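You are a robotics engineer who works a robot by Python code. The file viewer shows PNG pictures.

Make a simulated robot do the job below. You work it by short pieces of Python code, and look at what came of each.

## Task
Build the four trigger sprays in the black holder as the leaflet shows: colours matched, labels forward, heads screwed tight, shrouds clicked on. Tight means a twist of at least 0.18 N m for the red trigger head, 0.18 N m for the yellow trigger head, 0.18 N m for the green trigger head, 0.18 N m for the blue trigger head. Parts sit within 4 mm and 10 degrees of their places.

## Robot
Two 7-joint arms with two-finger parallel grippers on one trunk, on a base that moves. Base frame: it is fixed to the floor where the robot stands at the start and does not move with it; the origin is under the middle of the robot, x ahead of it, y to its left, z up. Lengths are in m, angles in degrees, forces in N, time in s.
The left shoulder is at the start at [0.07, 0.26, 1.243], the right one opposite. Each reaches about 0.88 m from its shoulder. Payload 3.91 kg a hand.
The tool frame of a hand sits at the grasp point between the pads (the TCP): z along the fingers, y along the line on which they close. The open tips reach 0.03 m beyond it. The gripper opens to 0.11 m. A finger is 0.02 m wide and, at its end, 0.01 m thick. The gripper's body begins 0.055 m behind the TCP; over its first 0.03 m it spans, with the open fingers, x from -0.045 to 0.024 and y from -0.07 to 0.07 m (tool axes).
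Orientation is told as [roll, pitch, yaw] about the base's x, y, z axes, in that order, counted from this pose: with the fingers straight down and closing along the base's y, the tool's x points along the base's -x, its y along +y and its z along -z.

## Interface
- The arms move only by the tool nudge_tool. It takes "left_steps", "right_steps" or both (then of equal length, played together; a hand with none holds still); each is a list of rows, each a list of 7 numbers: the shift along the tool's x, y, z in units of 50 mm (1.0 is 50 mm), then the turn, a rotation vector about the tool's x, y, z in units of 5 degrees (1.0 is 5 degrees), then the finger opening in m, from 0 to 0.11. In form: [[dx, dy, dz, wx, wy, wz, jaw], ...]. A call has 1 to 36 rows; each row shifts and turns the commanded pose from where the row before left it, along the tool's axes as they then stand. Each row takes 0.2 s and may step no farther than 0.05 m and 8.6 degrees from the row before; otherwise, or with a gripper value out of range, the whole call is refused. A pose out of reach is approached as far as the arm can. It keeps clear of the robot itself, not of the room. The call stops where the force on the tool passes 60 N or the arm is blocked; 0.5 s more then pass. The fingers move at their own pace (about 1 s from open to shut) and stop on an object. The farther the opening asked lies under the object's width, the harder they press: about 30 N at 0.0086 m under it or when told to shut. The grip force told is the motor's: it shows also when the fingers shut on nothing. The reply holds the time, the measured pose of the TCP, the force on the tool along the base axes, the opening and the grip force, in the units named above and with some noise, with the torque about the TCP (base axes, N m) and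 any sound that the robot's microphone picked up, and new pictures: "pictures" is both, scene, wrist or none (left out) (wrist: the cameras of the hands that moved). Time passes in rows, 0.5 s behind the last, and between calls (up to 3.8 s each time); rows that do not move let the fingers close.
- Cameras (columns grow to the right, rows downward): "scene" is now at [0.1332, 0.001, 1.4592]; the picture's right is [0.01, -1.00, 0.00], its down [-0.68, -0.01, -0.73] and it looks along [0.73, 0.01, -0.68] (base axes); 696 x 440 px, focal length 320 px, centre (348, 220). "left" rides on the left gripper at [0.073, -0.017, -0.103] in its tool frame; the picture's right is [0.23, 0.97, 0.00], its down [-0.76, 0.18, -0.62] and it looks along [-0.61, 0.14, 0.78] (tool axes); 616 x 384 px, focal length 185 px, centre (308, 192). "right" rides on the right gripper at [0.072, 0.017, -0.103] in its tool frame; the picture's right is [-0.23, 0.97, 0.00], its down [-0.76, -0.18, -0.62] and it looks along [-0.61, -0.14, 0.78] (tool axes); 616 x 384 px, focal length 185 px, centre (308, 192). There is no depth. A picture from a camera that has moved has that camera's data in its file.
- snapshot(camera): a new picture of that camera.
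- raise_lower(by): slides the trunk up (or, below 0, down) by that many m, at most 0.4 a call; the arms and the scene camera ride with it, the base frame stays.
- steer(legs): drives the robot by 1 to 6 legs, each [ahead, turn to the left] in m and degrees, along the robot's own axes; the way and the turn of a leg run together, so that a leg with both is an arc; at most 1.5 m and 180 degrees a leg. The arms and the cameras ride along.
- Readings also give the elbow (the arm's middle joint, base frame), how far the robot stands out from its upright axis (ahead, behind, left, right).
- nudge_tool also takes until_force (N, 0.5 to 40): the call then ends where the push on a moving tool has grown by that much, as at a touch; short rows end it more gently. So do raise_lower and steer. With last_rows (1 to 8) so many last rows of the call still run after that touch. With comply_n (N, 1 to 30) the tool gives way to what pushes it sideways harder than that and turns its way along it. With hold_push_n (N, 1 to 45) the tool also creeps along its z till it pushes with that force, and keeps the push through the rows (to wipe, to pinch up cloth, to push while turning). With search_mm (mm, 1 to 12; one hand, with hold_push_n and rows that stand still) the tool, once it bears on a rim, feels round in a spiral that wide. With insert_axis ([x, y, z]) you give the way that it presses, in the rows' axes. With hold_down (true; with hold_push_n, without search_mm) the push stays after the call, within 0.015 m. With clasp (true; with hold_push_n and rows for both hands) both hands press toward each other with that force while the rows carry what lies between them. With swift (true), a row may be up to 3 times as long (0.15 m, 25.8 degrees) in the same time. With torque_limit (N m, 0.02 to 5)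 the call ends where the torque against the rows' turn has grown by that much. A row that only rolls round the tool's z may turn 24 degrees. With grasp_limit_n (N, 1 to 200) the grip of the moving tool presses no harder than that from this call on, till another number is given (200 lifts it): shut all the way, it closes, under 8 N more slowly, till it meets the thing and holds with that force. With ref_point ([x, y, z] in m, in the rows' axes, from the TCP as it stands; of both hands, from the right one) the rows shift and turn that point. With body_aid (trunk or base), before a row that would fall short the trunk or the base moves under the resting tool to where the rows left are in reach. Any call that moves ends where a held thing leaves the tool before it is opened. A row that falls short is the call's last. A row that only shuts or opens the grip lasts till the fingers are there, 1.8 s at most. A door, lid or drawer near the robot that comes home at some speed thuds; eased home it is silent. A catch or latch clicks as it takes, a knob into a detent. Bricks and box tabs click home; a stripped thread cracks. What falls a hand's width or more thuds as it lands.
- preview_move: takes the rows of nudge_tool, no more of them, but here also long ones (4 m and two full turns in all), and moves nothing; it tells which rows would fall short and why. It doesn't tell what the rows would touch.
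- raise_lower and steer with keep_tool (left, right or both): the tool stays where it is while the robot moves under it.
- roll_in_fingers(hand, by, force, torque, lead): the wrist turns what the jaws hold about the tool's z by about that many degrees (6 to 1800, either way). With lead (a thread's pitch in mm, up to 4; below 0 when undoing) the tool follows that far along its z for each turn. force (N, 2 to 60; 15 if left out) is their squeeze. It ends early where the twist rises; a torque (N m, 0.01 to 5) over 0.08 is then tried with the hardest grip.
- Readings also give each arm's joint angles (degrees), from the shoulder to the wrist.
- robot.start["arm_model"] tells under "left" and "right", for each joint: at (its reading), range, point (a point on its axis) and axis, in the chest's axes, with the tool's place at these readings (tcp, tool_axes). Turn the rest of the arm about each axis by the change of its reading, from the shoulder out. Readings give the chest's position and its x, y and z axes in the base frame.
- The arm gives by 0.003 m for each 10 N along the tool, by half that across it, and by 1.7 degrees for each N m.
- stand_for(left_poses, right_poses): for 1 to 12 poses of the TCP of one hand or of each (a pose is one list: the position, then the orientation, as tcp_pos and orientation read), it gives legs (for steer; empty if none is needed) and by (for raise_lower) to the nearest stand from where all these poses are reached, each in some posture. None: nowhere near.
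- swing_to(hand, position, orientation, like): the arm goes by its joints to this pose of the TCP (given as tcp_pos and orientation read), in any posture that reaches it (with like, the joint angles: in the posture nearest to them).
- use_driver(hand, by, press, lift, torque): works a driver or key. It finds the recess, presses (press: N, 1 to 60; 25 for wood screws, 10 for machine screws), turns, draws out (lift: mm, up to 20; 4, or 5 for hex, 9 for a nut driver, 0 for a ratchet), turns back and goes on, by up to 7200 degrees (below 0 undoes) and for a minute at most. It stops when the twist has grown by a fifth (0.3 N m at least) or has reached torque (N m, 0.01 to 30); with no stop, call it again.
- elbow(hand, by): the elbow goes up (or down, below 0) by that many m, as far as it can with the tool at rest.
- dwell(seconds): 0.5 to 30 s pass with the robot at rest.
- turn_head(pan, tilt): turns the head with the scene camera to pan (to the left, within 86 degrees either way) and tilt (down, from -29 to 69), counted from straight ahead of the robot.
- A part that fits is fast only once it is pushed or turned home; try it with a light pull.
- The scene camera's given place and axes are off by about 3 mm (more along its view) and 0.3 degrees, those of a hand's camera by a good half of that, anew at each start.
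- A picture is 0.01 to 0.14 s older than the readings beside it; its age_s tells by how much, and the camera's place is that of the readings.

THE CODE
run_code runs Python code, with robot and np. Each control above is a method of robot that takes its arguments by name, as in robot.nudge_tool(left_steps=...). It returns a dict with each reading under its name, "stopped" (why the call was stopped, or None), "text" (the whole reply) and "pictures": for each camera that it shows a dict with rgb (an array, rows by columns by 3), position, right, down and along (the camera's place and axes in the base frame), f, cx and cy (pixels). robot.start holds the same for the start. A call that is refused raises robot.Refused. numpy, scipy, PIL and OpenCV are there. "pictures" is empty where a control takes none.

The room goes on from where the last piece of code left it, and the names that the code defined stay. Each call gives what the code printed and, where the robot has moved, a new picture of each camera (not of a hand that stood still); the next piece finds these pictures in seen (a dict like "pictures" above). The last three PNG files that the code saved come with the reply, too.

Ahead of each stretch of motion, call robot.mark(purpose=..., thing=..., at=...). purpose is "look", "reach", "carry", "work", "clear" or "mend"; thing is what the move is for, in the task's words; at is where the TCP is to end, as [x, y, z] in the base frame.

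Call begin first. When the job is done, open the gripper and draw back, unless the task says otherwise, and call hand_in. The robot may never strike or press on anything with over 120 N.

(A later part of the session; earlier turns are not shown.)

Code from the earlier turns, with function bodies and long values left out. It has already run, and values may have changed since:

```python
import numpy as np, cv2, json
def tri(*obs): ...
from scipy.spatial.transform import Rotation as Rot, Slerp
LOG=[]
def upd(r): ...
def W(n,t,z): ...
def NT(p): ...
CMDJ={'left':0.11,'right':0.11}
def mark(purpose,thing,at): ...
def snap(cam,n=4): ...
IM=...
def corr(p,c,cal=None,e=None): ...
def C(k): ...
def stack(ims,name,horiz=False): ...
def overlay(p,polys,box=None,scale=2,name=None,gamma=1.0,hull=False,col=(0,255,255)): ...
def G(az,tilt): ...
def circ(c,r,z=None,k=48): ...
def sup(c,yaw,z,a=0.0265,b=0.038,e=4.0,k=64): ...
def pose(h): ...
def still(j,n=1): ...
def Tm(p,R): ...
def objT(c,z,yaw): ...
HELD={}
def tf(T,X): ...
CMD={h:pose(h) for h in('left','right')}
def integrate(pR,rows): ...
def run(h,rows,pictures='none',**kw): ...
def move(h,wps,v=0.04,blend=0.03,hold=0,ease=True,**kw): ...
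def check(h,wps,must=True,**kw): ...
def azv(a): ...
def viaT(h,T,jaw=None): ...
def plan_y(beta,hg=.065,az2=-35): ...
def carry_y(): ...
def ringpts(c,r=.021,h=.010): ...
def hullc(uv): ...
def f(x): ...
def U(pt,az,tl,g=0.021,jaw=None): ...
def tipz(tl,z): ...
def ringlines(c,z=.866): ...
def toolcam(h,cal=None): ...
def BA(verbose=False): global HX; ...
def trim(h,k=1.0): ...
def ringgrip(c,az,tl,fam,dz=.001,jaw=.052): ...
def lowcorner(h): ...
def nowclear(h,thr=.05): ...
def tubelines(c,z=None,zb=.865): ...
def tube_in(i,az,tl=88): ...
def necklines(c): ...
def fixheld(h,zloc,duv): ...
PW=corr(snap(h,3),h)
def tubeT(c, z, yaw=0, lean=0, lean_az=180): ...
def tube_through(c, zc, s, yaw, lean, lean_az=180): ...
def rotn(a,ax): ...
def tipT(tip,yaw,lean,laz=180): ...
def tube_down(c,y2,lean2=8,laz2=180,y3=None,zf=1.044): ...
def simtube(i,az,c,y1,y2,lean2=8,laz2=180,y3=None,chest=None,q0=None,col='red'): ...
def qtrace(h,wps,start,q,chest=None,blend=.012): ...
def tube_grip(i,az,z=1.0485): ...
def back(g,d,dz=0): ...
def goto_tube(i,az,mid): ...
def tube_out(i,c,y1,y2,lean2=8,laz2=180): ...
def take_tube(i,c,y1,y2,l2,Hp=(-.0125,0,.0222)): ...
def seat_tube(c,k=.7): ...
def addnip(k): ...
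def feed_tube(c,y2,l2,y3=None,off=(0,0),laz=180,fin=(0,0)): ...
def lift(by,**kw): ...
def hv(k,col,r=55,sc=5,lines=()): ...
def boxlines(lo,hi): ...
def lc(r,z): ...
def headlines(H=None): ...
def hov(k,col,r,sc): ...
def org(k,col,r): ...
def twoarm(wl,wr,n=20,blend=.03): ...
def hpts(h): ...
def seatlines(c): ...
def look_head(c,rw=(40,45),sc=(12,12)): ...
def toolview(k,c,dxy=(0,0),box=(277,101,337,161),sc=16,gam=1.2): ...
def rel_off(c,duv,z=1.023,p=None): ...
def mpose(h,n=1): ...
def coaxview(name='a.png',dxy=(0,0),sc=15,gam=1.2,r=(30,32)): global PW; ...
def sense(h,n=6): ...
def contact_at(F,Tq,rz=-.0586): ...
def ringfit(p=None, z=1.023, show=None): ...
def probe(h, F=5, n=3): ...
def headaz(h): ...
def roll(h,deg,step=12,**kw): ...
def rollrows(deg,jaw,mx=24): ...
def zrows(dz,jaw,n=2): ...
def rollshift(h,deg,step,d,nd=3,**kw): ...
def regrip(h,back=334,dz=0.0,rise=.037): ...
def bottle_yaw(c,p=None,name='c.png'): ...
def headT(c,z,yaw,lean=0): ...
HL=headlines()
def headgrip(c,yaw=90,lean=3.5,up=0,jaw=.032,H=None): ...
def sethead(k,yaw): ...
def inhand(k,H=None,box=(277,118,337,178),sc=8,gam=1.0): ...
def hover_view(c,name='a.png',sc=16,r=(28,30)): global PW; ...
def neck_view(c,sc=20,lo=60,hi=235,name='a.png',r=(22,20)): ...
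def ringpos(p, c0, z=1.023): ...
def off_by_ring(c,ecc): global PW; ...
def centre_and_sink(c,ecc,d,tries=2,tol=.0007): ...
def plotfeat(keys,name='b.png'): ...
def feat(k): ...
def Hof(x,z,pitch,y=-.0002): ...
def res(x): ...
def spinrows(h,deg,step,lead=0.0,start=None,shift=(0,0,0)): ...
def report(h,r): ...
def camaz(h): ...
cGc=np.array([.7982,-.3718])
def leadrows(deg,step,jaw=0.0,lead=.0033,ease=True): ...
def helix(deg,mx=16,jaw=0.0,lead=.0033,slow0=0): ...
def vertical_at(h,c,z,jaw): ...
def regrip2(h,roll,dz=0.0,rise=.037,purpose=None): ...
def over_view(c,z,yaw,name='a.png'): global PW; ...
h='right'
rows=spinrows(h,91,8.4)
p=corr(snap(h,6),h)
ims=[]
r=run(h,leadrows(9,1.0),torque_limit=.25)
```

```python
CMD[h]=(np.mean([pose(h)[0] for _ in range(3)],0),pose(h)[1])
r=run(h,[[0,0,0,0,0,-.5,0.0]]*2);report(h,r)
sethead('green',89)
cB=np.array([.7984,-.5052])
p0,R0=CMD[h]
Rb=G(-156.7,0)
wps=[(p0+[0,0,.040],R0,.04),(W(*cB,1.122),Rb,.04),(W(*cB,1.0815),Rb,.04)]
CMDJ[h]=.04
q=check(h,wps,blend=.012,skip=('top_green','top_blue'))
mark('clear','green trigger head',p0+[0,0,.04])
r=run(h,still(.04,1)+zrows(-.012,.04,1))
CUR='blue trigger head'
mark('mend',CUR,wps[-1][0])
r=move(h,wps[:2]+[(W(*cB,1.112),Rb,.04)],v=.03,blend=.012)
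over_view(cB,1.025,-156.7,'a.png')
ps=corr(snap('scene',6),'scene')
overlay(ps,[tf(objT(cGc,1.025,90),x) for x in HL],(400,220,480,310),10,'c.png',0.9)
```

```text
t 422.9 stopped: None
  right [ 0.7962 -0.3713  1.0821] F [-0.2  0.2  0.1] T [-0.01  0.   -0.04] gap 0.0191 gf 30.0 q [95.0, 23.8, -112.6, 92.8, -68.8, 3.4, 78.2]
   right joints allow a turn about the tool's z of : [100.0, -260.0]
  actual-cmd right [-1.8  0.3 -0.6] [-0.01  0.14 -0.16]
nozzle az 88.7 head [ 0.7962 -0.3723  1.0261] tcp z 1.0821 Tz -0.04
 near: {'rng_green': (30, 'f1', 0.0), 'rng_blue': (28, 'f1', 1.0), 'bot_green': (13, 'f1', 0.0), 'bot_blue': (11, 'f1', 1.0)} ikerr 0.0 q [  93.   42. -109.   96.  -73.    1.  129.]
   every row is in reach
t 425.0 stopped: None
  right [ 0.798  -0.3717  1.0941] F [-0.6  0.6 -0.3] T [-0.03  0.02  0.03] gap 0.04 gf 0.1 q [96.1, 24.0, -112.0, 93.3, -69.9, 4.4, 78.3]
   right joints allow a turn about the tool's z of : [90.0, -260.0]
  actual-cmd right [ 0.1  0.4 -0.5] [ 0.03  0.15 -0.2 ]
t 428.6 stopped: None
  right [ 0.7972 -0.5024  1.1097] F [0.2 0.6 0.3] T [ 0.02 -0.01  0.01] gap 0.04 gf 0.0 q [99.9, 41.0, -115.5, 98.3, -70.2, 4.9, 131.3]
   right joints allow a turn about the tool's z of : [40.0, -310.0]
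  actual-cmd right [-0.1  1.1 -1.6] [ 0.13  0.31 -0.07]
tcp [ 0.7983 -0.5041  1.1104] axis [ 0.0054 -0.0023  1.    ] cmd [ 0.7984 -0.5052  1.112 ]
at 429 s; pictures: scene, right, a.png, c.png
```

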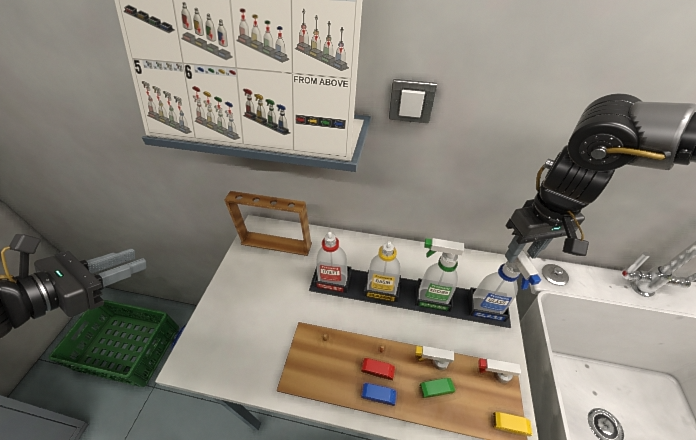

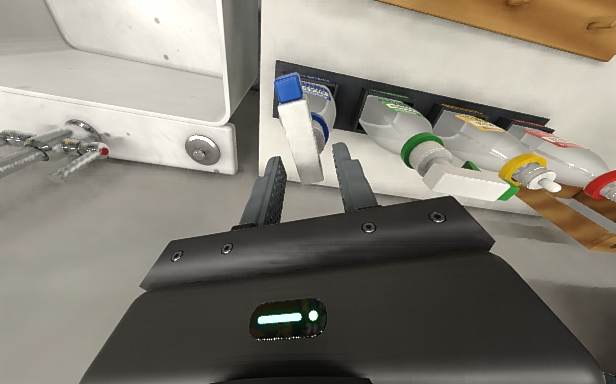

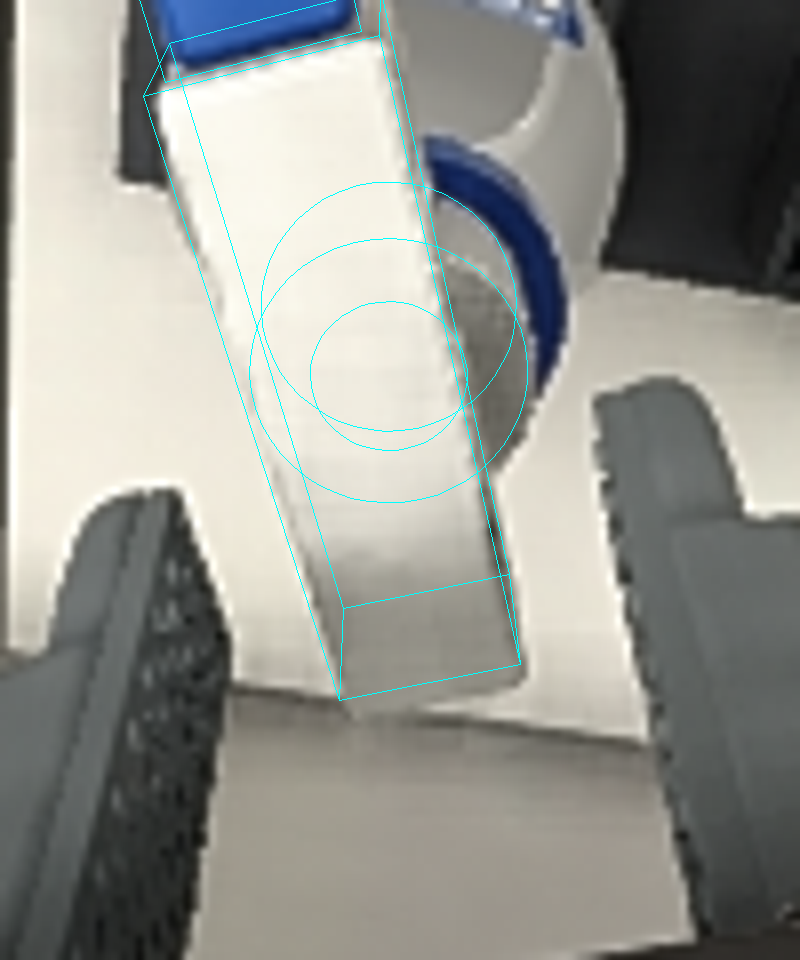

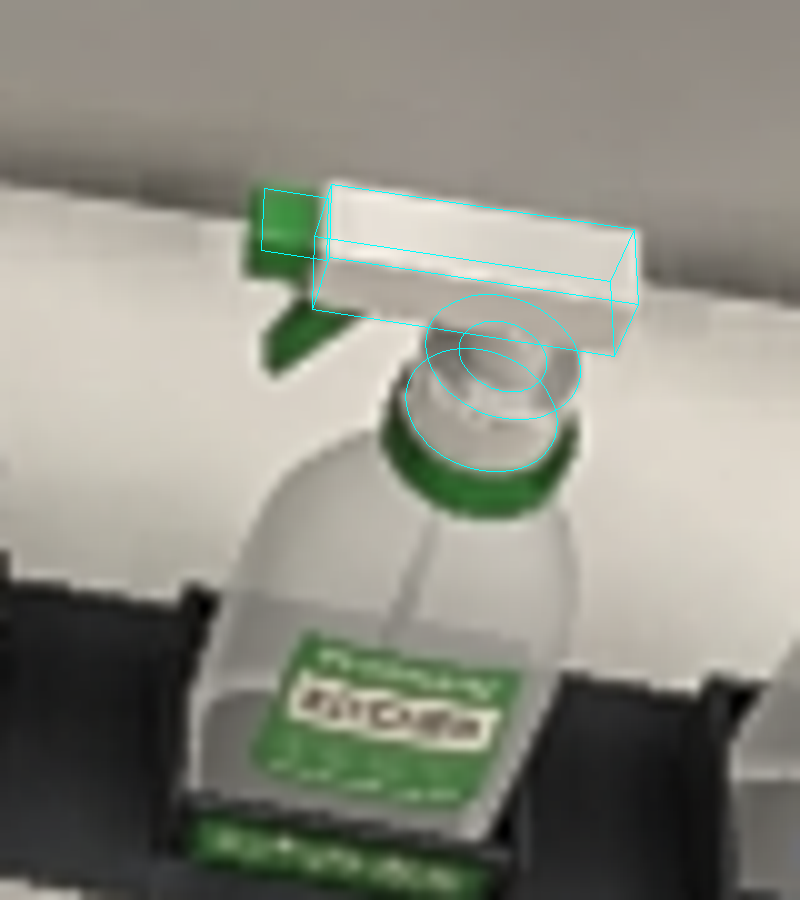

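```python
r=run(h,zrows(.029,.04,2)+zrows(.0,.04,0))
r=run(h,still(0.0,1),grasp_limit_n=14)
HELD[h]=Tm(np.array([0,0,.0565]),np.diag([1.,-1,-1]))
rows=helix(-304,slow0=3)
print(robot.preview_move(right_steps=[[0,0,0,0,0,x[5],0] for x in rows])['text'][:200])
r=run(h,rows,swift=True,grasp_limit_n=200);report(h,r);print(camaz(h))
```

```text
Traceback (most recent call last):
  File "code185", line 1, in <module>
    r=run(h,zrows(.029,.04,2)+zrows(.0,.04,0))
                              ~~~~~^^^^^^^^^^
  File "code144", line 8, in zrows
    def zrows(dz,jaw,n=2): return [[0,0,dz/n/.05,0,0,0,jaw]]*n
                                        ~~^~
ZeroDivisionError: float division by zero
at 429 s; pictures: none, as the robot has not moved
```

```python
r=run(h,zrows(.029,.04,2))
r=run(h,still(0.0,1),grasp_limit_n=14)
HELD[h]=Tm(np.array([0,0,.0565]),np.diag([1.,-1,-1]))
rows=helix(-304,slow0=3)
t=robot.preview_move(right_steps=[[0,0,0,0,0,x[5],0] for x in rows])['text'];print(t[:200]);assert t.startswith('every')
r=run(h,rows,swift=True,grasp_limit_n=200);report(h,r);print(camaz(h))
```

```text
t 429.5 stopped: None
  right [ 0.7977 -0.5037  1.0812] F [ 0.5 -0.5 -0.6] T [-0.01  0.    0.03] gap 0.04 gf 0.1 q [97.4, 40.7, -115.8, 97.2, -68.5, 3.1, 130.7]
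   right joints allow a turn about the tool's z of : [40.0, -310.0]
  actual-cmd right [-0.8  0.2 -1.5] [ 0.1   0.27 -0.09]
t 431.5 stopped: None
  right [ 0.7971 -0.5057  1.0801] F [-0.2 -0.7  0.2] T [-0.08  0.1  -0.01] gap 0.0196 gf 11.7 q [97.3, 41.0, -115.7, 97.6, -68.4, 2.7, 130.8]
   right_mean force : [-0.14, -0.1, -0.03]
   right joints allow a turn about the tool's z of : [40.0, -310.0]
  actual-cmd right [-3.3  0.9 -1.6] [ 0.13  0.05 -0.08]
every row is in reach
t 436.5 stopped: None
  right [ 0.7986 -0.5053  1.0827] F [-0.4  0.8  0.3] T [-0.03  0.04 -0.04] gap 0.0193 gf 30.7 q [104.8, 37.5, -129.5, 99.0, -58.2, 7.0, -170.0]
   right joints allow a turn about the tool's z of : [350.0, 0.0]
  actual-cmd right [-1.1 -0.2 -2. ] [0.14 0.07 0.14]
nozzle az 147.4 head [ 0.7972 -0.5053  1.0273] tcp z 1.0827 Tz -0.04
147.3
at 437 s; pictures: scene, right
```

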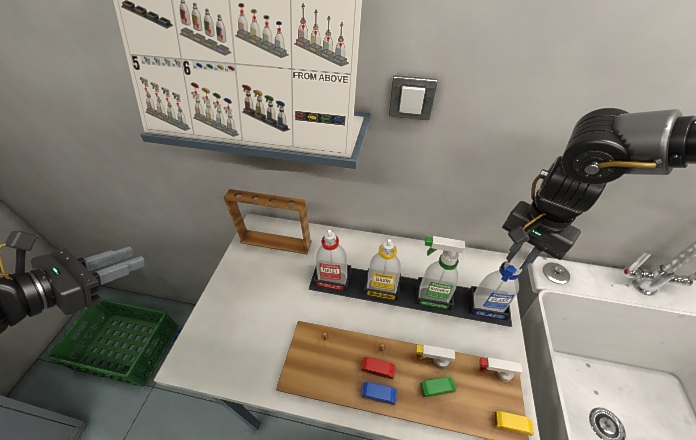

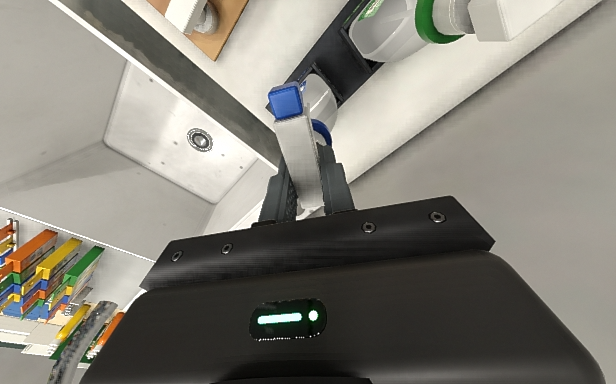

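```python
r=regrip2(h,336,dz=0.0,purpose='mend')
r=run(h,helix(-334),swift=True,grasp_limit_n=200);report(h,r);print(camaz(h))
r=regrip2(h,336,dz=0.0,purpose='mend');print(camaz(h))
over_view(cB,1.0305,camaz(h),'a.png')
pl=corr(snap('left',6),'left')
overlay(pl,[],(470,40,590,120),9,'b.png',1.0)
```

```text
t 441.4 stopped: None
  right [ 0.7983 -0.5049  1.0828] F [ 0.6 -0.1 -0.2] T [-0.01  0.03 -0.03] gap 0.0405 gf 0.0 q [96.3, 41.3, -113.7, 97.3, -69.8, 2.3, 162.3]
   right joints allow a turn about the tool's z of : [10.0, -340.0]
  actual-cmd right [-0.8  0.3 -2.8] [ 0.23 -0.03 -0.08]
t 443.0 stopped: None
  right [ 0.7969 -0.5045  1.0823] F [-1.2 -0.6  0.5] T [-0.05 -0.07  0.  ] gap 0.0197 gf 14.6 q [96.2, 41.3, -113.7, 97.5, -69.8, 2.0, 162.6]
   right_mean force : [0.13, -0.15, -0.04]
   right joints allow a turn about the tool's z of : [10.0, -340.0]
  actual-cmd right [-1.9 -0.3 -1.4] [ 0.04 -0.06 -0.22]
t 447.8 stopped: None
  right [ 0.7975 -0.5042  1.0847] F [-0.5 -1.9 -1.3] T [-0.31 -0.1  -0.03] gap 0.0193 gf 30.1 q [105.4, 37.2, -129.4, 99.2, -59.0, 7.3, -167.4]
   right joints allow a turn about the tool's z of : [340.0, -10.0]
  actual-cmd right [-1.4  1.  -3.8] [-0.39  0.03  0.02]
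nozzle az 145.3 head [ 0.7969 -0.5046  1.0286] tcp z 1.0847 Tz -0.03
145.30000000000004
t 452.7 stopped: None
  right [ 0.7988 -0.5037  1.0845] F [-0.3  0.2  0.2] T [-0.02  0.01 -0.02] gap 0.0401 gf 0.1 q [96.9, 41.2, -113.7, 97.3, -70.3, 2.9, 164.5]
   right joints allow a turn about the tool's z of : [10.0, -340.0]
  actual-cmd right [-0.1  0.5 -3.4] [ 0.16  0.24 -0.24]
t 454.2 stopped: None
  right [ 0.798  -0.5034  1.0855] F [ 0.3 -0.5  0.3] T [-0.01  0.03  0.02] gap 0.0197 gf 14.3 q [96.9, 41.1, -113.6, 97.3, -70.5, 2.9, 164.7]
   right_mean force : [0.0, -0.1, 0.36]
   right joints allow a turn about the tool's z of : [10.0, -340.0]
  actual-cmd right [-0.8  1.1 -2.6] [ 0.03  0.23 -0.31]
169.30000000000007
tcp [ 0.7976 -0.5041  1.0862] axis [ 0.004  -0.0005  1.    ] cmd [ 0.7984 -0.5052  1.0888]
at 454 s; pictures: scene, right, a.png, b.png
```

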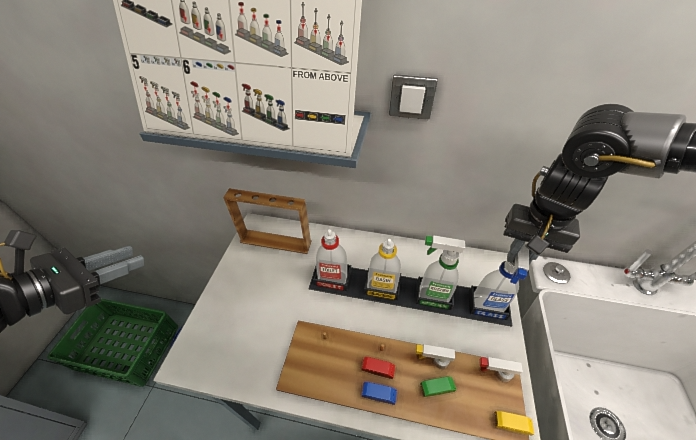

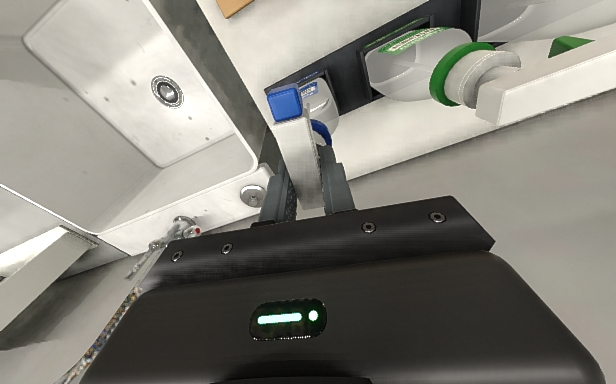

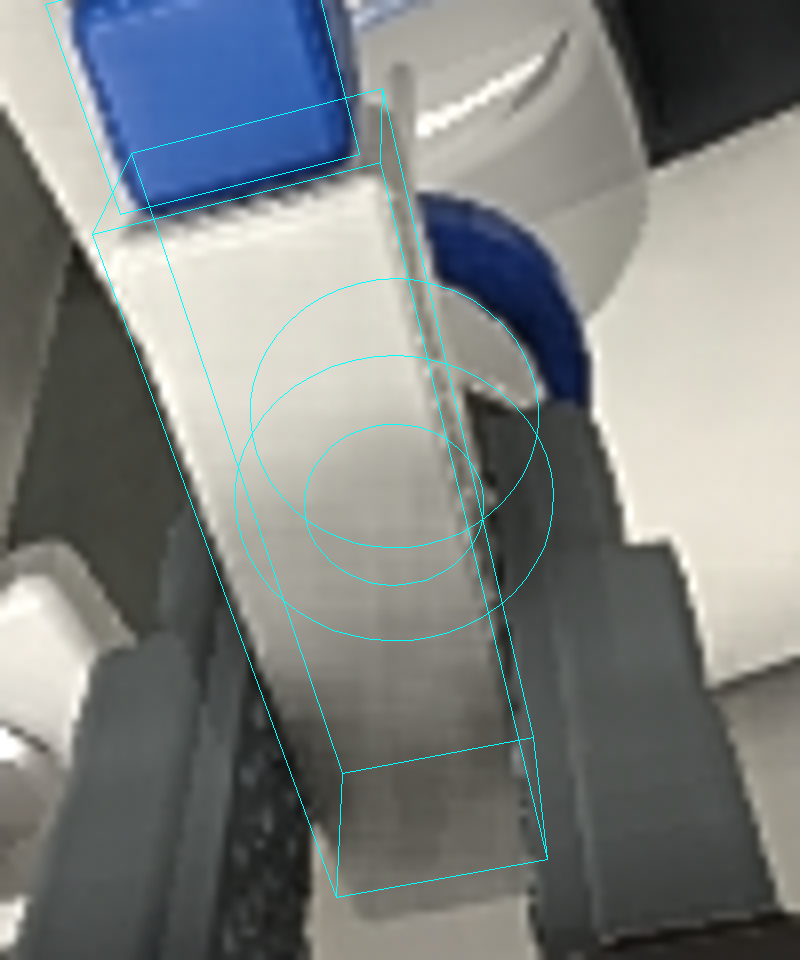

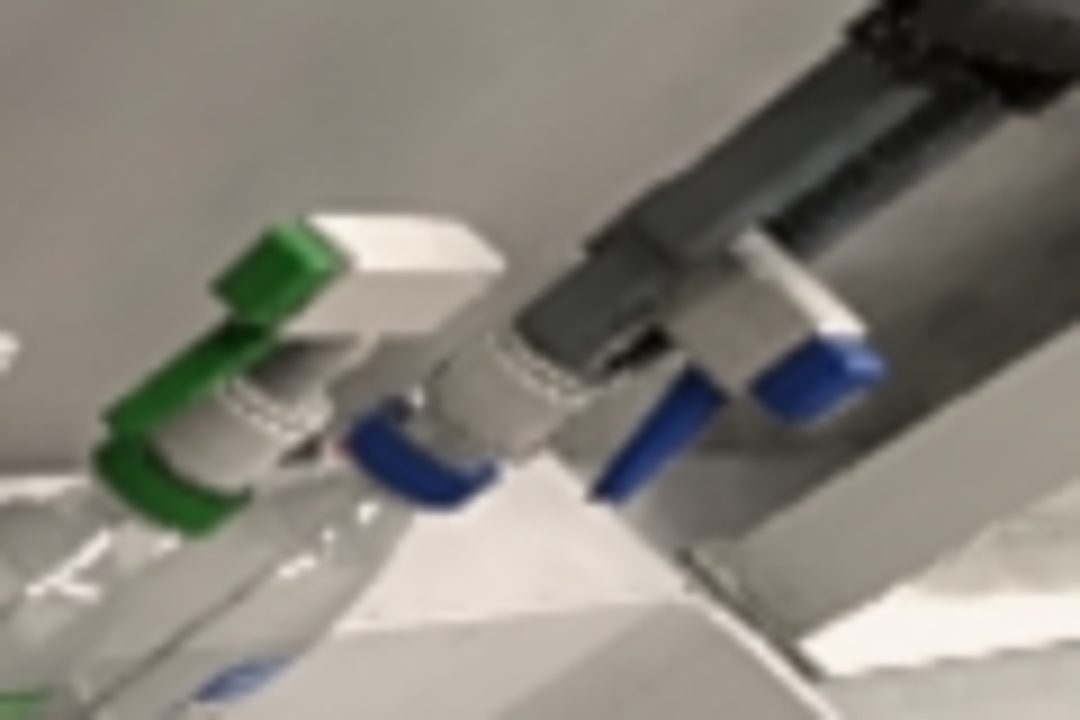

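```python
HELD[h]=Tm(np.array([0,0,.055]),np.diag([1.,-1,-1]))
r=run(h,helix(-292.2,lead=.0052),swift=True,grasp_limit_n=200);report(h,r);print(camaz(h))
pl0=pl
pl=corr(snap('left',6),'left')
stack([overlay(pl0,[],(490,60,570,120),9,None,1.0),overlay(pl,[],(490,60,570,120),9,None,1.0)],'b.png',True)
over_view(cB,1.035,camaz(h),'a.png')
ims=[]
for yw in (180,186):
    L=[sup(cB,yw,z) for z in (.886,.95,)]
    ims.append(overlay(PW,L,(262,60,352,140),8,None,0.8))
stack(ims,'c.png',True)
```

```text
t 458.7 stopped: None
  right [ 0.7978 -0.5043  1.09  ] F [-0.2 -0.1  0.4] T [-0.    0.02 -0.02] gap 0.0192 gf 29.3 q [103.4, 38.7, -125.5, 98.6, -61.7, 6.6, -125.2]
   right joints allow a turn about the tool's z of : [300.0, -50.0]
  actual-cmd right [-0.5  0.5 -3. ] [0.38 0.09 0.13]
nozzle az 101.6 head [ 0.7978 -0.5043  1.0351] tcp z 1.09 Tz -0.02
101.50000000000004
tcp [ 0.7979 -0.5047  1.0901] axis [ 0.0016 -0.0067  1.    ] cmd [ 0.7984 -0.5052  1.0931]
at 459 s; pictures: scene, right, b.png, a.png, c.png
```

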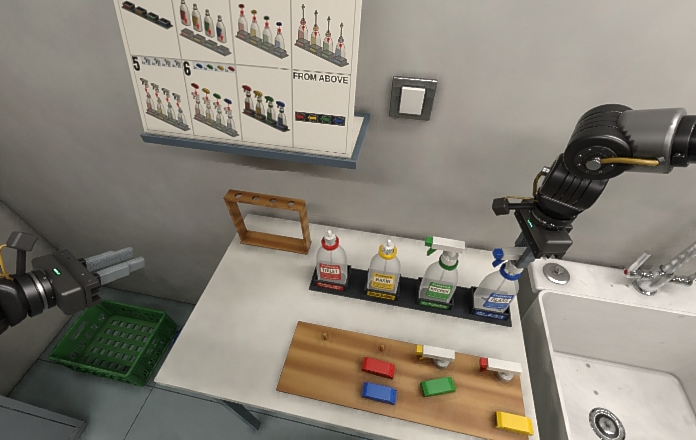

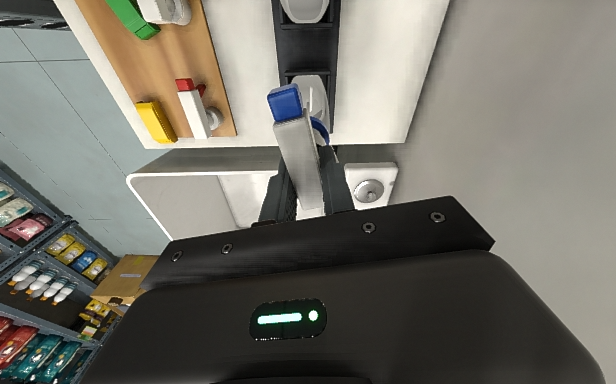

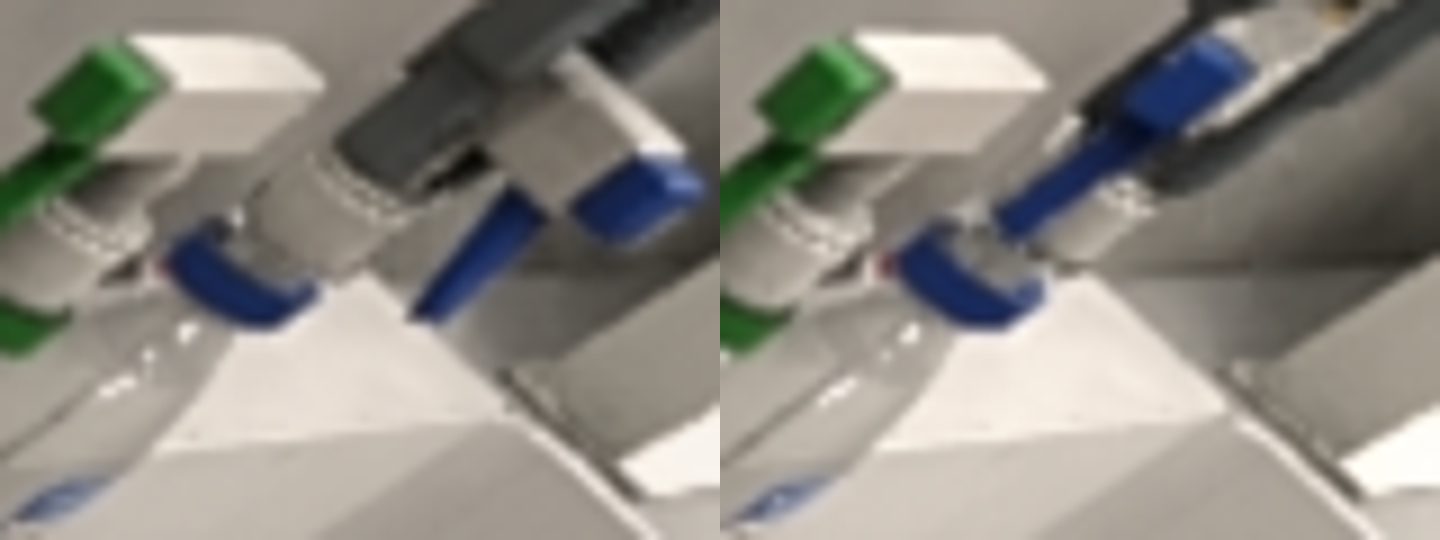

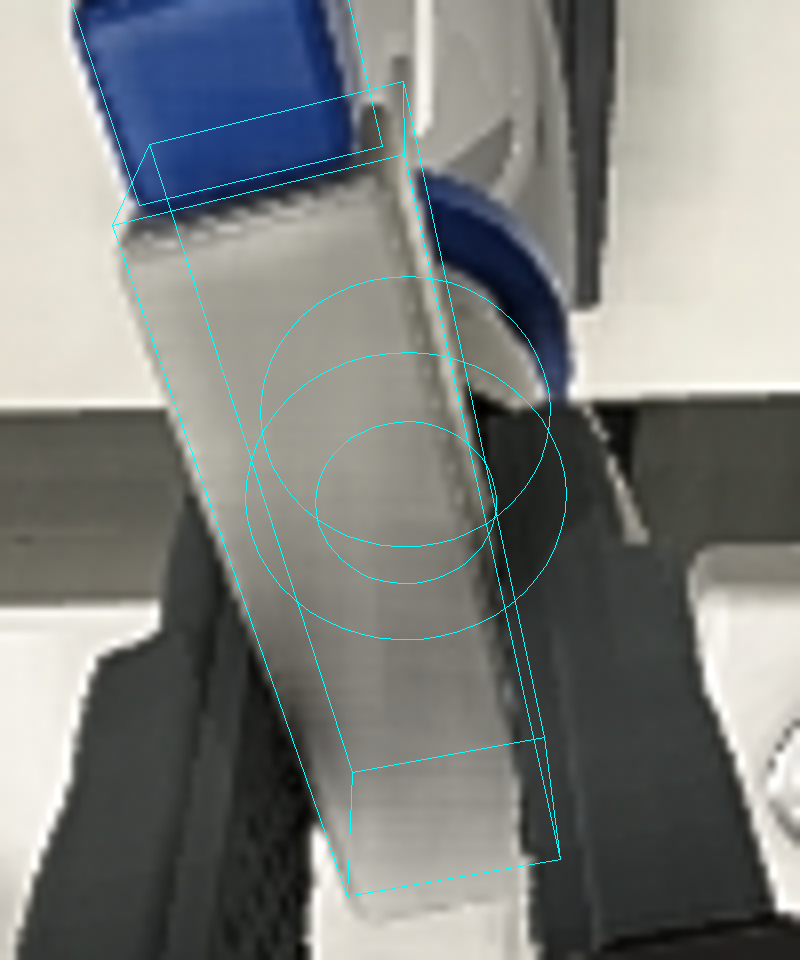

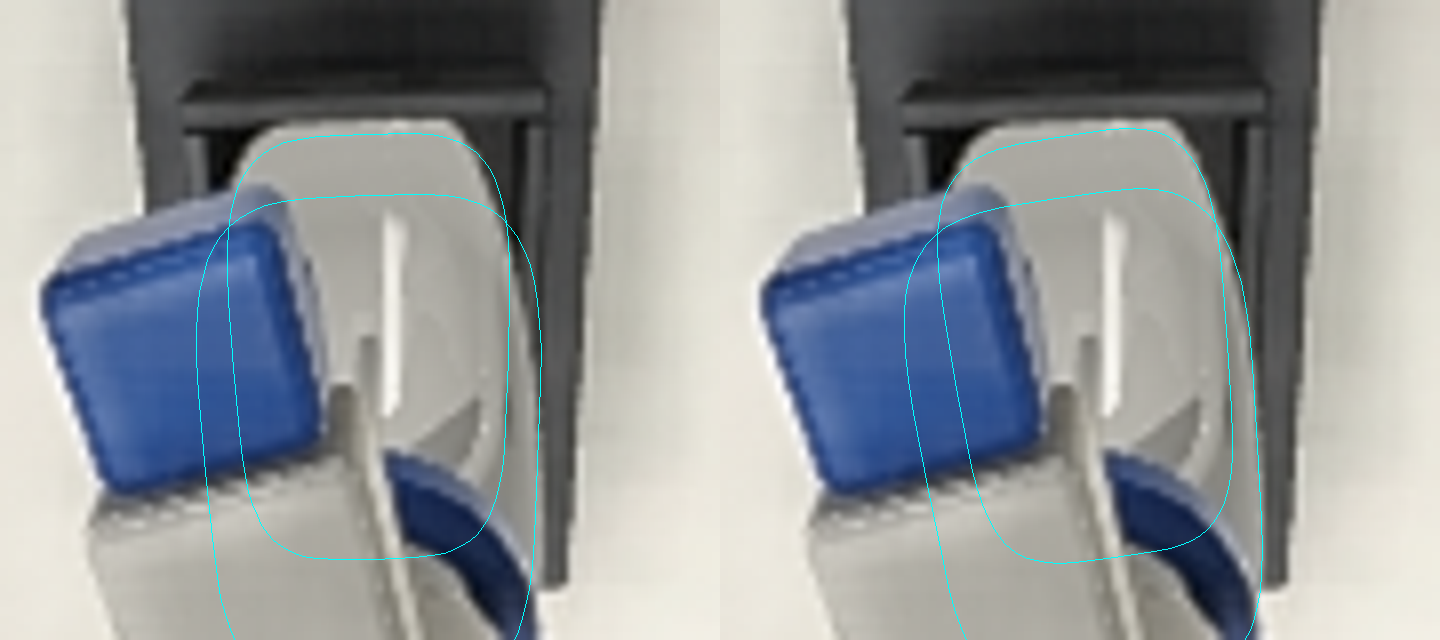

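```python
r=run(h,zrows(.006,0.0,3),until_force=3);report(h,r)
z_=r['right_tcp_pos'][2]
assert r['stopped'] and abs(z_-.055-1.0317)<.002,z_
c_before=CMD[h];print(NT(c_before[0]))
mark('work',CUR,CMD[h][0])
rows=still(0.0,2)+rollrows(292,0.0,16)
r=run(h,rows,hold_push_n=4);report(h,r)
print(camaz(h),NT(CMD[h][0]))
```

```text
t 459.9 stopped: stopped in row 3 (right hand): the force on the tool changed by as much as was asked; the commanded pose now lies on the row's line, as far along as the tool got
  right [ 0.7987 -0.5042  1.0869] F [ 0.5 -0.1  0.7] T [ 0.02 -0.04  0.02] gap 0.0192 gf 29.8 q [102.9, 38.6, -125.5, 98.3, -61.5, 6.4, -125.2]
   right joints allow a turn about the tool's z of : [300.0, -50.0]
   stopped in row 3 (right hand) : the force on the tool changed by as much as was asked; the commanded pose now lies on the row's line, as far along as the tool got
  (on the line) actual-cmd right [-0.1  0.6 -0.5] [ 0.29  0.11 -0.18]
nozzle az 101.3 head [ 0.7982 -0.5043  1.0315] tcp z 1.0869 Tz 0.02
[ 0.7984 -0.5052  1.0871]
t 464.7 stopped: None
  right [ 0.799  -0.5041  1.0831] F [-0.6  0.5  3.5] T [-0.07  0.01  0.03] gap 0.0192 gf 29.9 q [83.6, 43.1, -91.0, 94.4, -84.9, -5.0, 160.0]
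   right joints allow a turn about the tool's z of : [10.0, -340.0]
  (re-based) right (array([-0.4,  0.4, -2.7]), array([ 0.07,  0.18, -0.26]))
nozzle az 169.2 head [ 0.7978 -0.5047  1.0294] tcp z 1.0831 Tz 0.03
169.24047382767378 [ 0.798  -0.5048  1.0844]
at 465 s; pictures: scene, right
```

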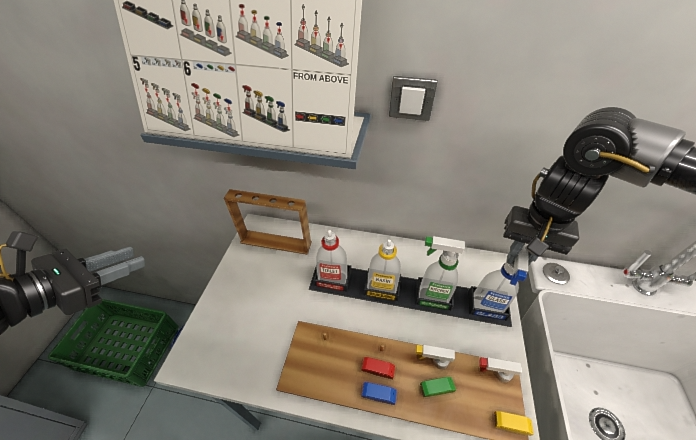

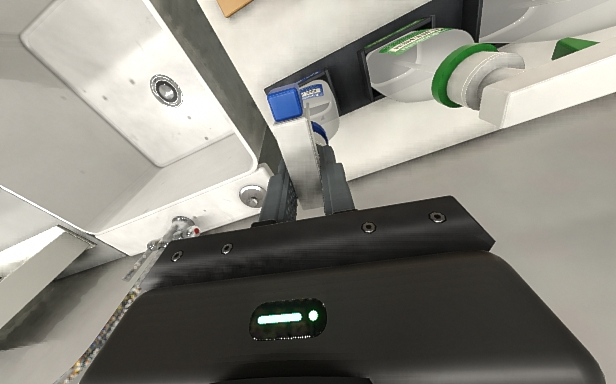

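```python
p_,R_=integrate(c_before,rollrows(292,0.0,16));CMD[h]=(np.r_[p_[:2],1.083],R_)
r=regrip2(h,-336,dz=-.002)
HELD[h]=Tm(np.array([0,0,.056]),np.diag([1.,-1,-1]))
r=run(h,helix(336),swift=True,grasp_limit_n=200,torque_limit=.12);report(h,r);print(camaz(h))
assert not r['stopped']
r=regrip2(h,-156,dz=0.0)
HELD[h]=Hof(0,.056,0)
print(camaz(h),headaz(h))
r=run(h,helix(36,mx=8),grasp_limit_n=200,torque_limit=.2);report(h,r);print(camaz(h))
```

```text
t 469.4 stopped: None
  right [ 0.7958 -0.5027  1.0946] F [-3.2  0.7 22.5] T [-0.79  0.22 -0.02] gap 0.0403 gf 1.1 q [105.6, 36.8, -129.6, 98.5, -59.3, 8.1, -167.7]
   right joints allow a turn about the tool's z of : [340.0, -10.0]
  actual-cmd right [-0.5  1.9  8.2] [-0.83  0.34 -0.2 ]
t 472.2 stopped: None
  right [ 0.7953 -0.5047  1.0939] F [-9.6 -2.1 25.2] T [-0.43 -0.   -0.09] gap 0.0004 gf 14.1 q [105.8, 37.2, -129.5, 99.0, -59.3, 7.9, -167.6]
   right_mean force : [-5.21, -2.94, 23.06]
   right joints allow a turn about the tool's z of : [340.0, -10.0]
  actual-cmd right [-3.6  1.5 10.3] [-0.42  0.02 -0.28]
t 478.2 stopped: None
  right [ 0.7977 -0.5039  1.085 ] F [ 0.2 -1.7  5.7] T [0.01 0.08 0.02] gap 0.0004 gf 14.0 q [93.0, 42.3, -106.9, 96.5, -74.6, 0.5, 162.6]
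   right joints allow a turn about the tool's z of : [10.0, -340.0]
  actual-cmd right [-1.3  1.2  3.8] [ 0.4  -0.05 -0.01]
nozzle az 169.5 head [ 0.7972 -0.5036  1.0298] tcp z 1.085 Tz 0.02
169.50000000000009
t 482.7 stopped: None
  right [ 0.7973 -0.5054  1.0814] F [0.8 0.5 0.1] T [-0.02  0.02  0.01] gap 0.04 gf 0.0 q [102.5, 38.9, -125.2, 98.5, -61.5, 6.0, 10.9]
   right joints allow a turn about the tool's z of : [160.0, -190.0]
  actual-cmd right [-1.6  0.1 -0.3] [ 0.23  0.02 -0.2 ]
t 484.9 stopped: None
  right [ 0.7973 -0.5049  1.0816] F [ 0.2 -0.4  0.5] T [0.02 0.01 0.01] gap 0.0001 gf 0.1 q [102.5, 38.8, -125.1, 98.3, -61.6, 6.0, 10.8]
   right_mean force : [0.11, -0.14, 0.12]
   right joints allow a turn about the tool's z of : [160.0, -190.0]
  actual-cmd right [1.1 0.4 0.5] [ 0.14 -0.03 -0.35]
-34.49999999999993 145.1503489835421
t 486.5 stopped: None
  right [ 0.7971 -0.5048  1.0807] F [1.3 0.5 0.9] T [0.02 0.02 0.04] gap 0.0001 gf 0.1 q [100.0, 40.0, -120.7, 98.1, -64.8, 4.3, 45.7]
   right joints allow a turn about the tool's z of : [130.0, -220.0]
  actual-cmd right [-0.1 -0.7  0.3] [ 0.04 -0.09 -0.11]
nozzle az 109.4 head [ 0.7985 -0.5058  1.0258] tcp z 1.0807 Tz 0.04
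-70.4999999999999
at 487 s; pictures: scene, right
```

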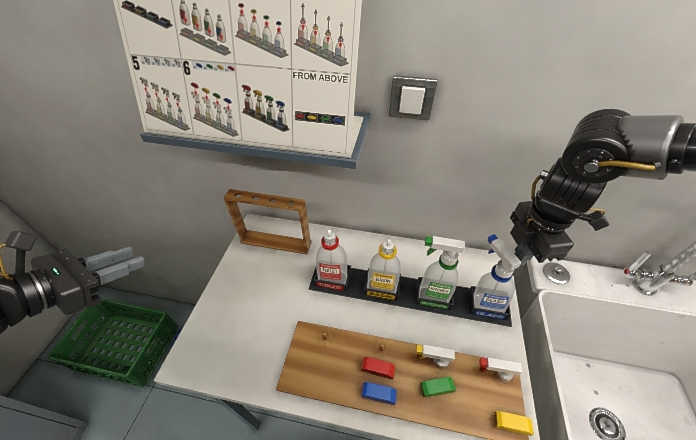

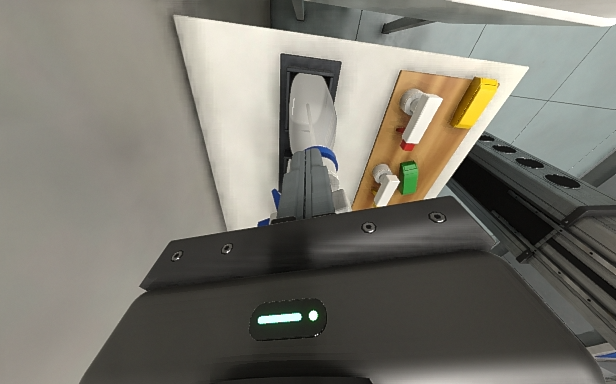

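```python
ps=corr(snap('scene',6),'scene');IM['Sx']=(snap('scene',6),'scene')
L=[tf(objT(cB,1.029,109),x) for x in HL]
stack([overlay(ps,[],(455,195,585,335),6,None,0.9),overlay(ps,L+[sup(cB,180,z) for z in (.886,.95,)],(455,195,585,335),6,None,0.9)],'a.png',True)
pl=corr(snap('left',6),'left');IM['Lx']=(snap('left',6),'left')
stack([overlay(pl0,[],(450,40,590,150),5,None,1.0),overlay(pl,[],(450,40,590,150),5,None,1.0)],'b.png',True)
pr=corr(snap(h,6),h);IM['Rx']=(snap(h,6),h)
overlay(pr,[sup(cB,180,z) for z in (.886,.95,)],(245,45,375,235),5,'c.png',0.8)
```

```text
at 487 s; pictures: a.png, b.png, c.png
```

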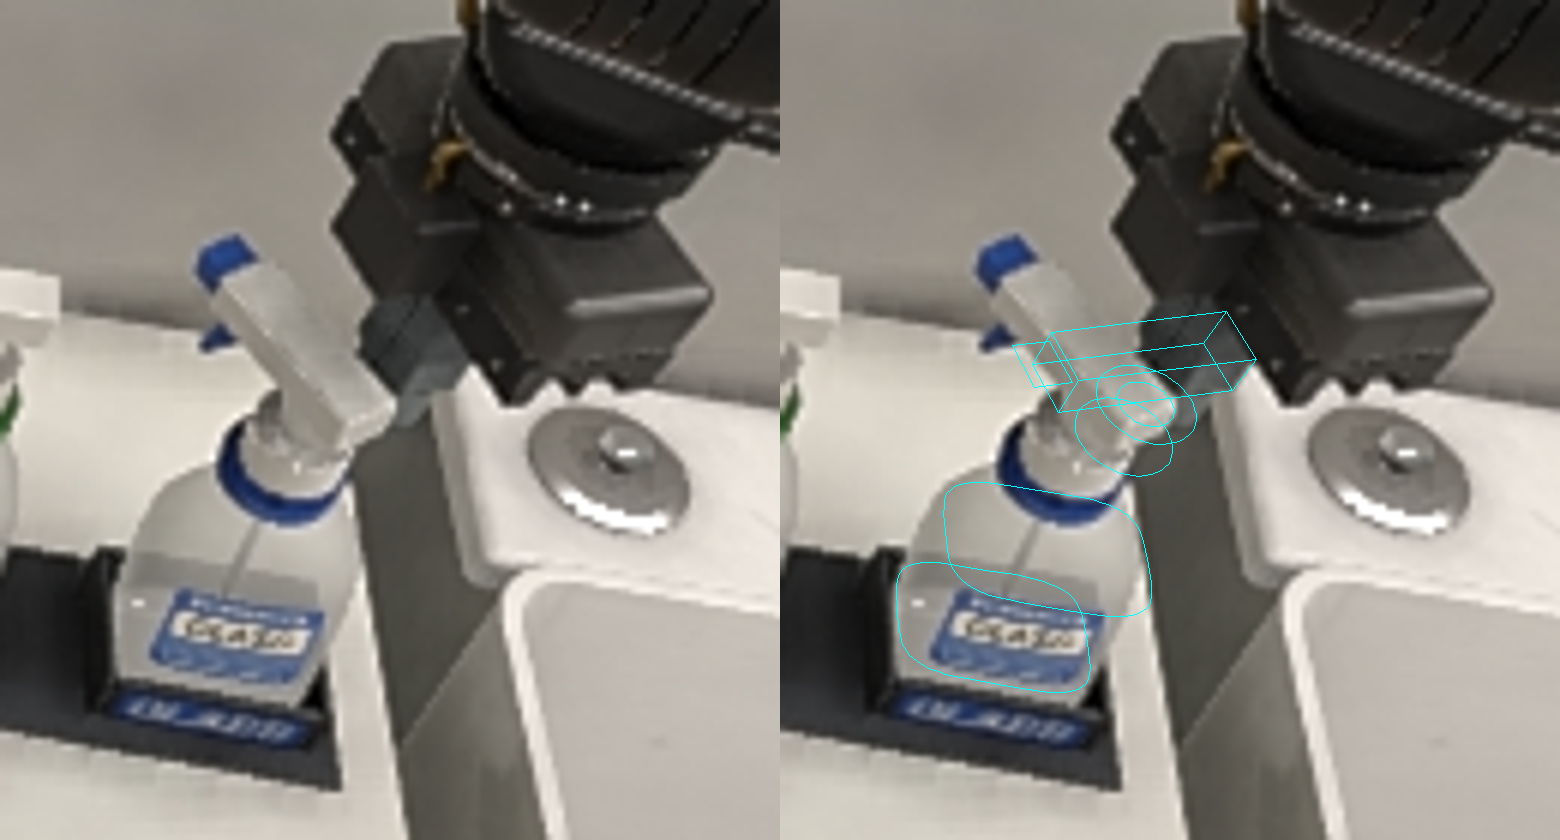

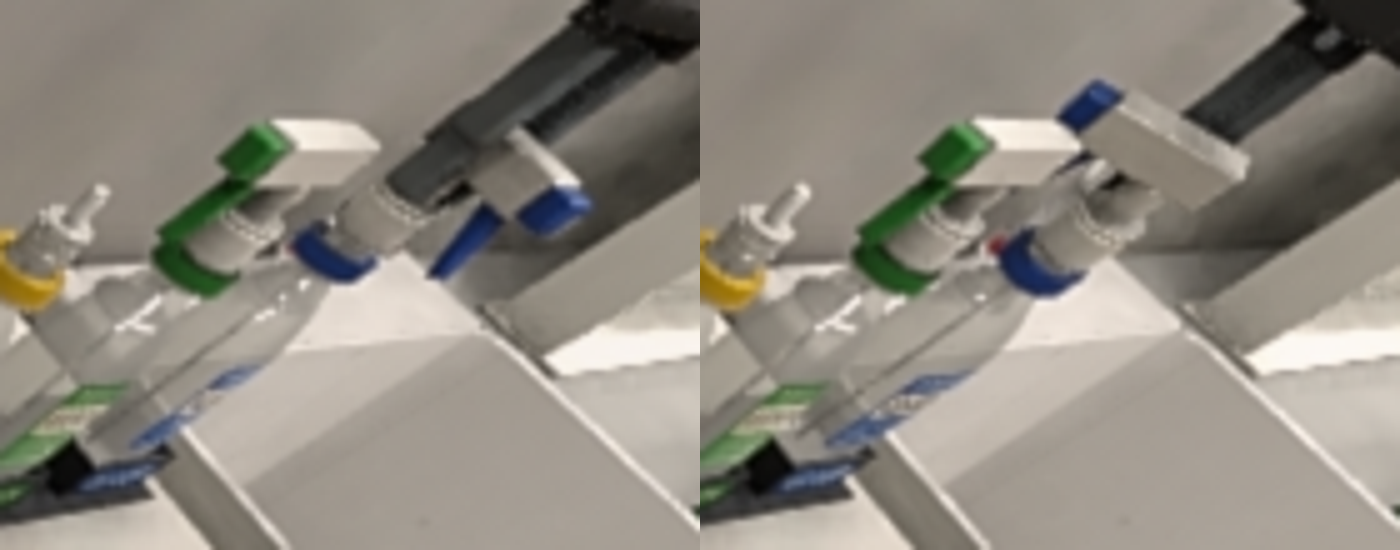

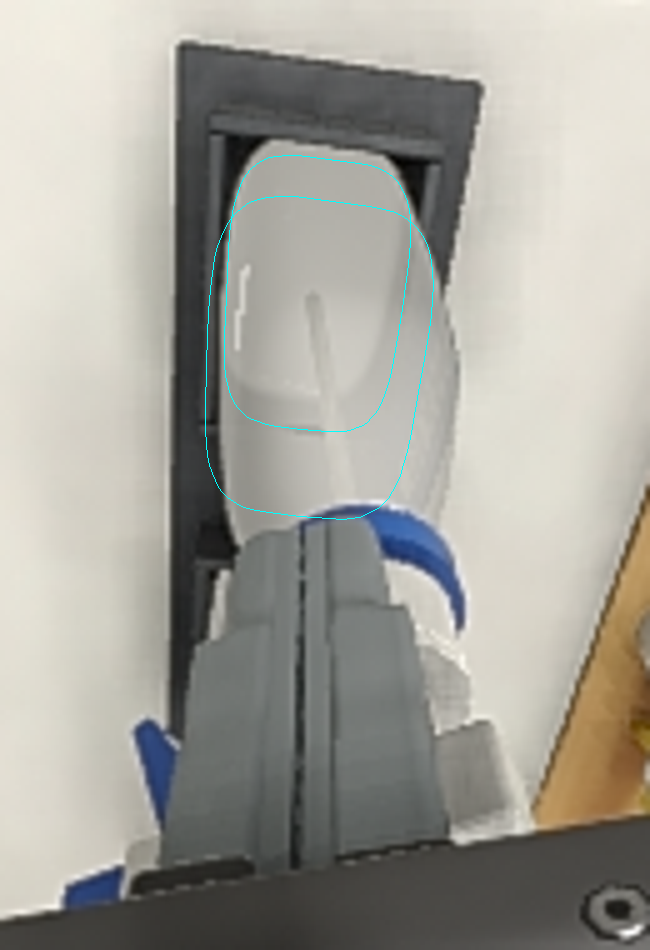

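```python
ps,pl,pr=C('Sx'),C('Lx'),C('Rx')
def px(box,sc,u,v): return (box[0]+u/sc-.5,box[1]+v/sc-.5)
bs=(455,195);bl=(450,40)
obs={'nozzle':(px(bs,6,226,262),px(bl,5,1090-700,105)),'ring':(px(bs,6,283,470),px(bl,5,1040-700,263)),'trig':(px(bs,6,207,346),None)}
for k in('nozzle','ring'):
    print(k,tri((ps,*obs[k][0]),(pl,*obs[k][1])))
```

```text
nozzle (array([ 0.922 , -0.1874,  1.0828]), [array([-0. , -0.1]), array([-0. ,  0.1])])
ring (array([ 0.895 , -0.233 ,  1.0217]), [array([-0. , -0.7]), array([-0. ,  0.6])])
at 487 s; pictures: none, as the robot has not moved
```

```python
def px(box,sc,u,v): return (box[0]+u/sc,box[1]+v/sc)
for k,(a,b) in {'nozzle':((226,262),(390,105)),'ring':((283,470),(340,263))}.items():
    print(k,NT(tri((ps,*px(bs,6,*a)),(pl,*px(bl,5,*b)))[0]))
def leanT(base,ln,lt,yaw,zh,z0=.8555):
    Q=Rot.from_rotvec(np.radians(W(-lt,ln,0))).as_matrix();o=W(base[0],base[1],z0)
    T=objT(base,zh,yaw);T[:3,3]=o+Q@(T[:3,3]-o);T[:3,:3]=Q@T[:3,:3];return T,Q,o
def showlean(base,ln,lt,yaw,zh,z0=.8555):
    T,Q,o=leanT(base,ln,lt,yaw,zh,z0)
    L=[tf(T,x) for x in HL]+[o+(x-o)@Q.T for x in [sup(base,180,.886),circ(base,.021,1.014),circ(base,.021,1.023)]]
    stack([overlay(ps,L,(465,225,535,325),8,None,0.9),overlay(pl,L,(480,45,580,145),8,None,0.9)],'a.png',True)
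    overlay(pr,L,(245,45,375,235),5,'c.png',0.8);print(NT(T[:3,3]))
showlean(cB,-4,6,35,1.028,.858)
```

```text
nozzle [ 0.8256 -0.4497  1.0827]
ring [ 0.7863 -0.4854  1.0216]
[ 0.7866 -0.4874  1.0267]
at 487 s; pictures: a.png, c.png
```

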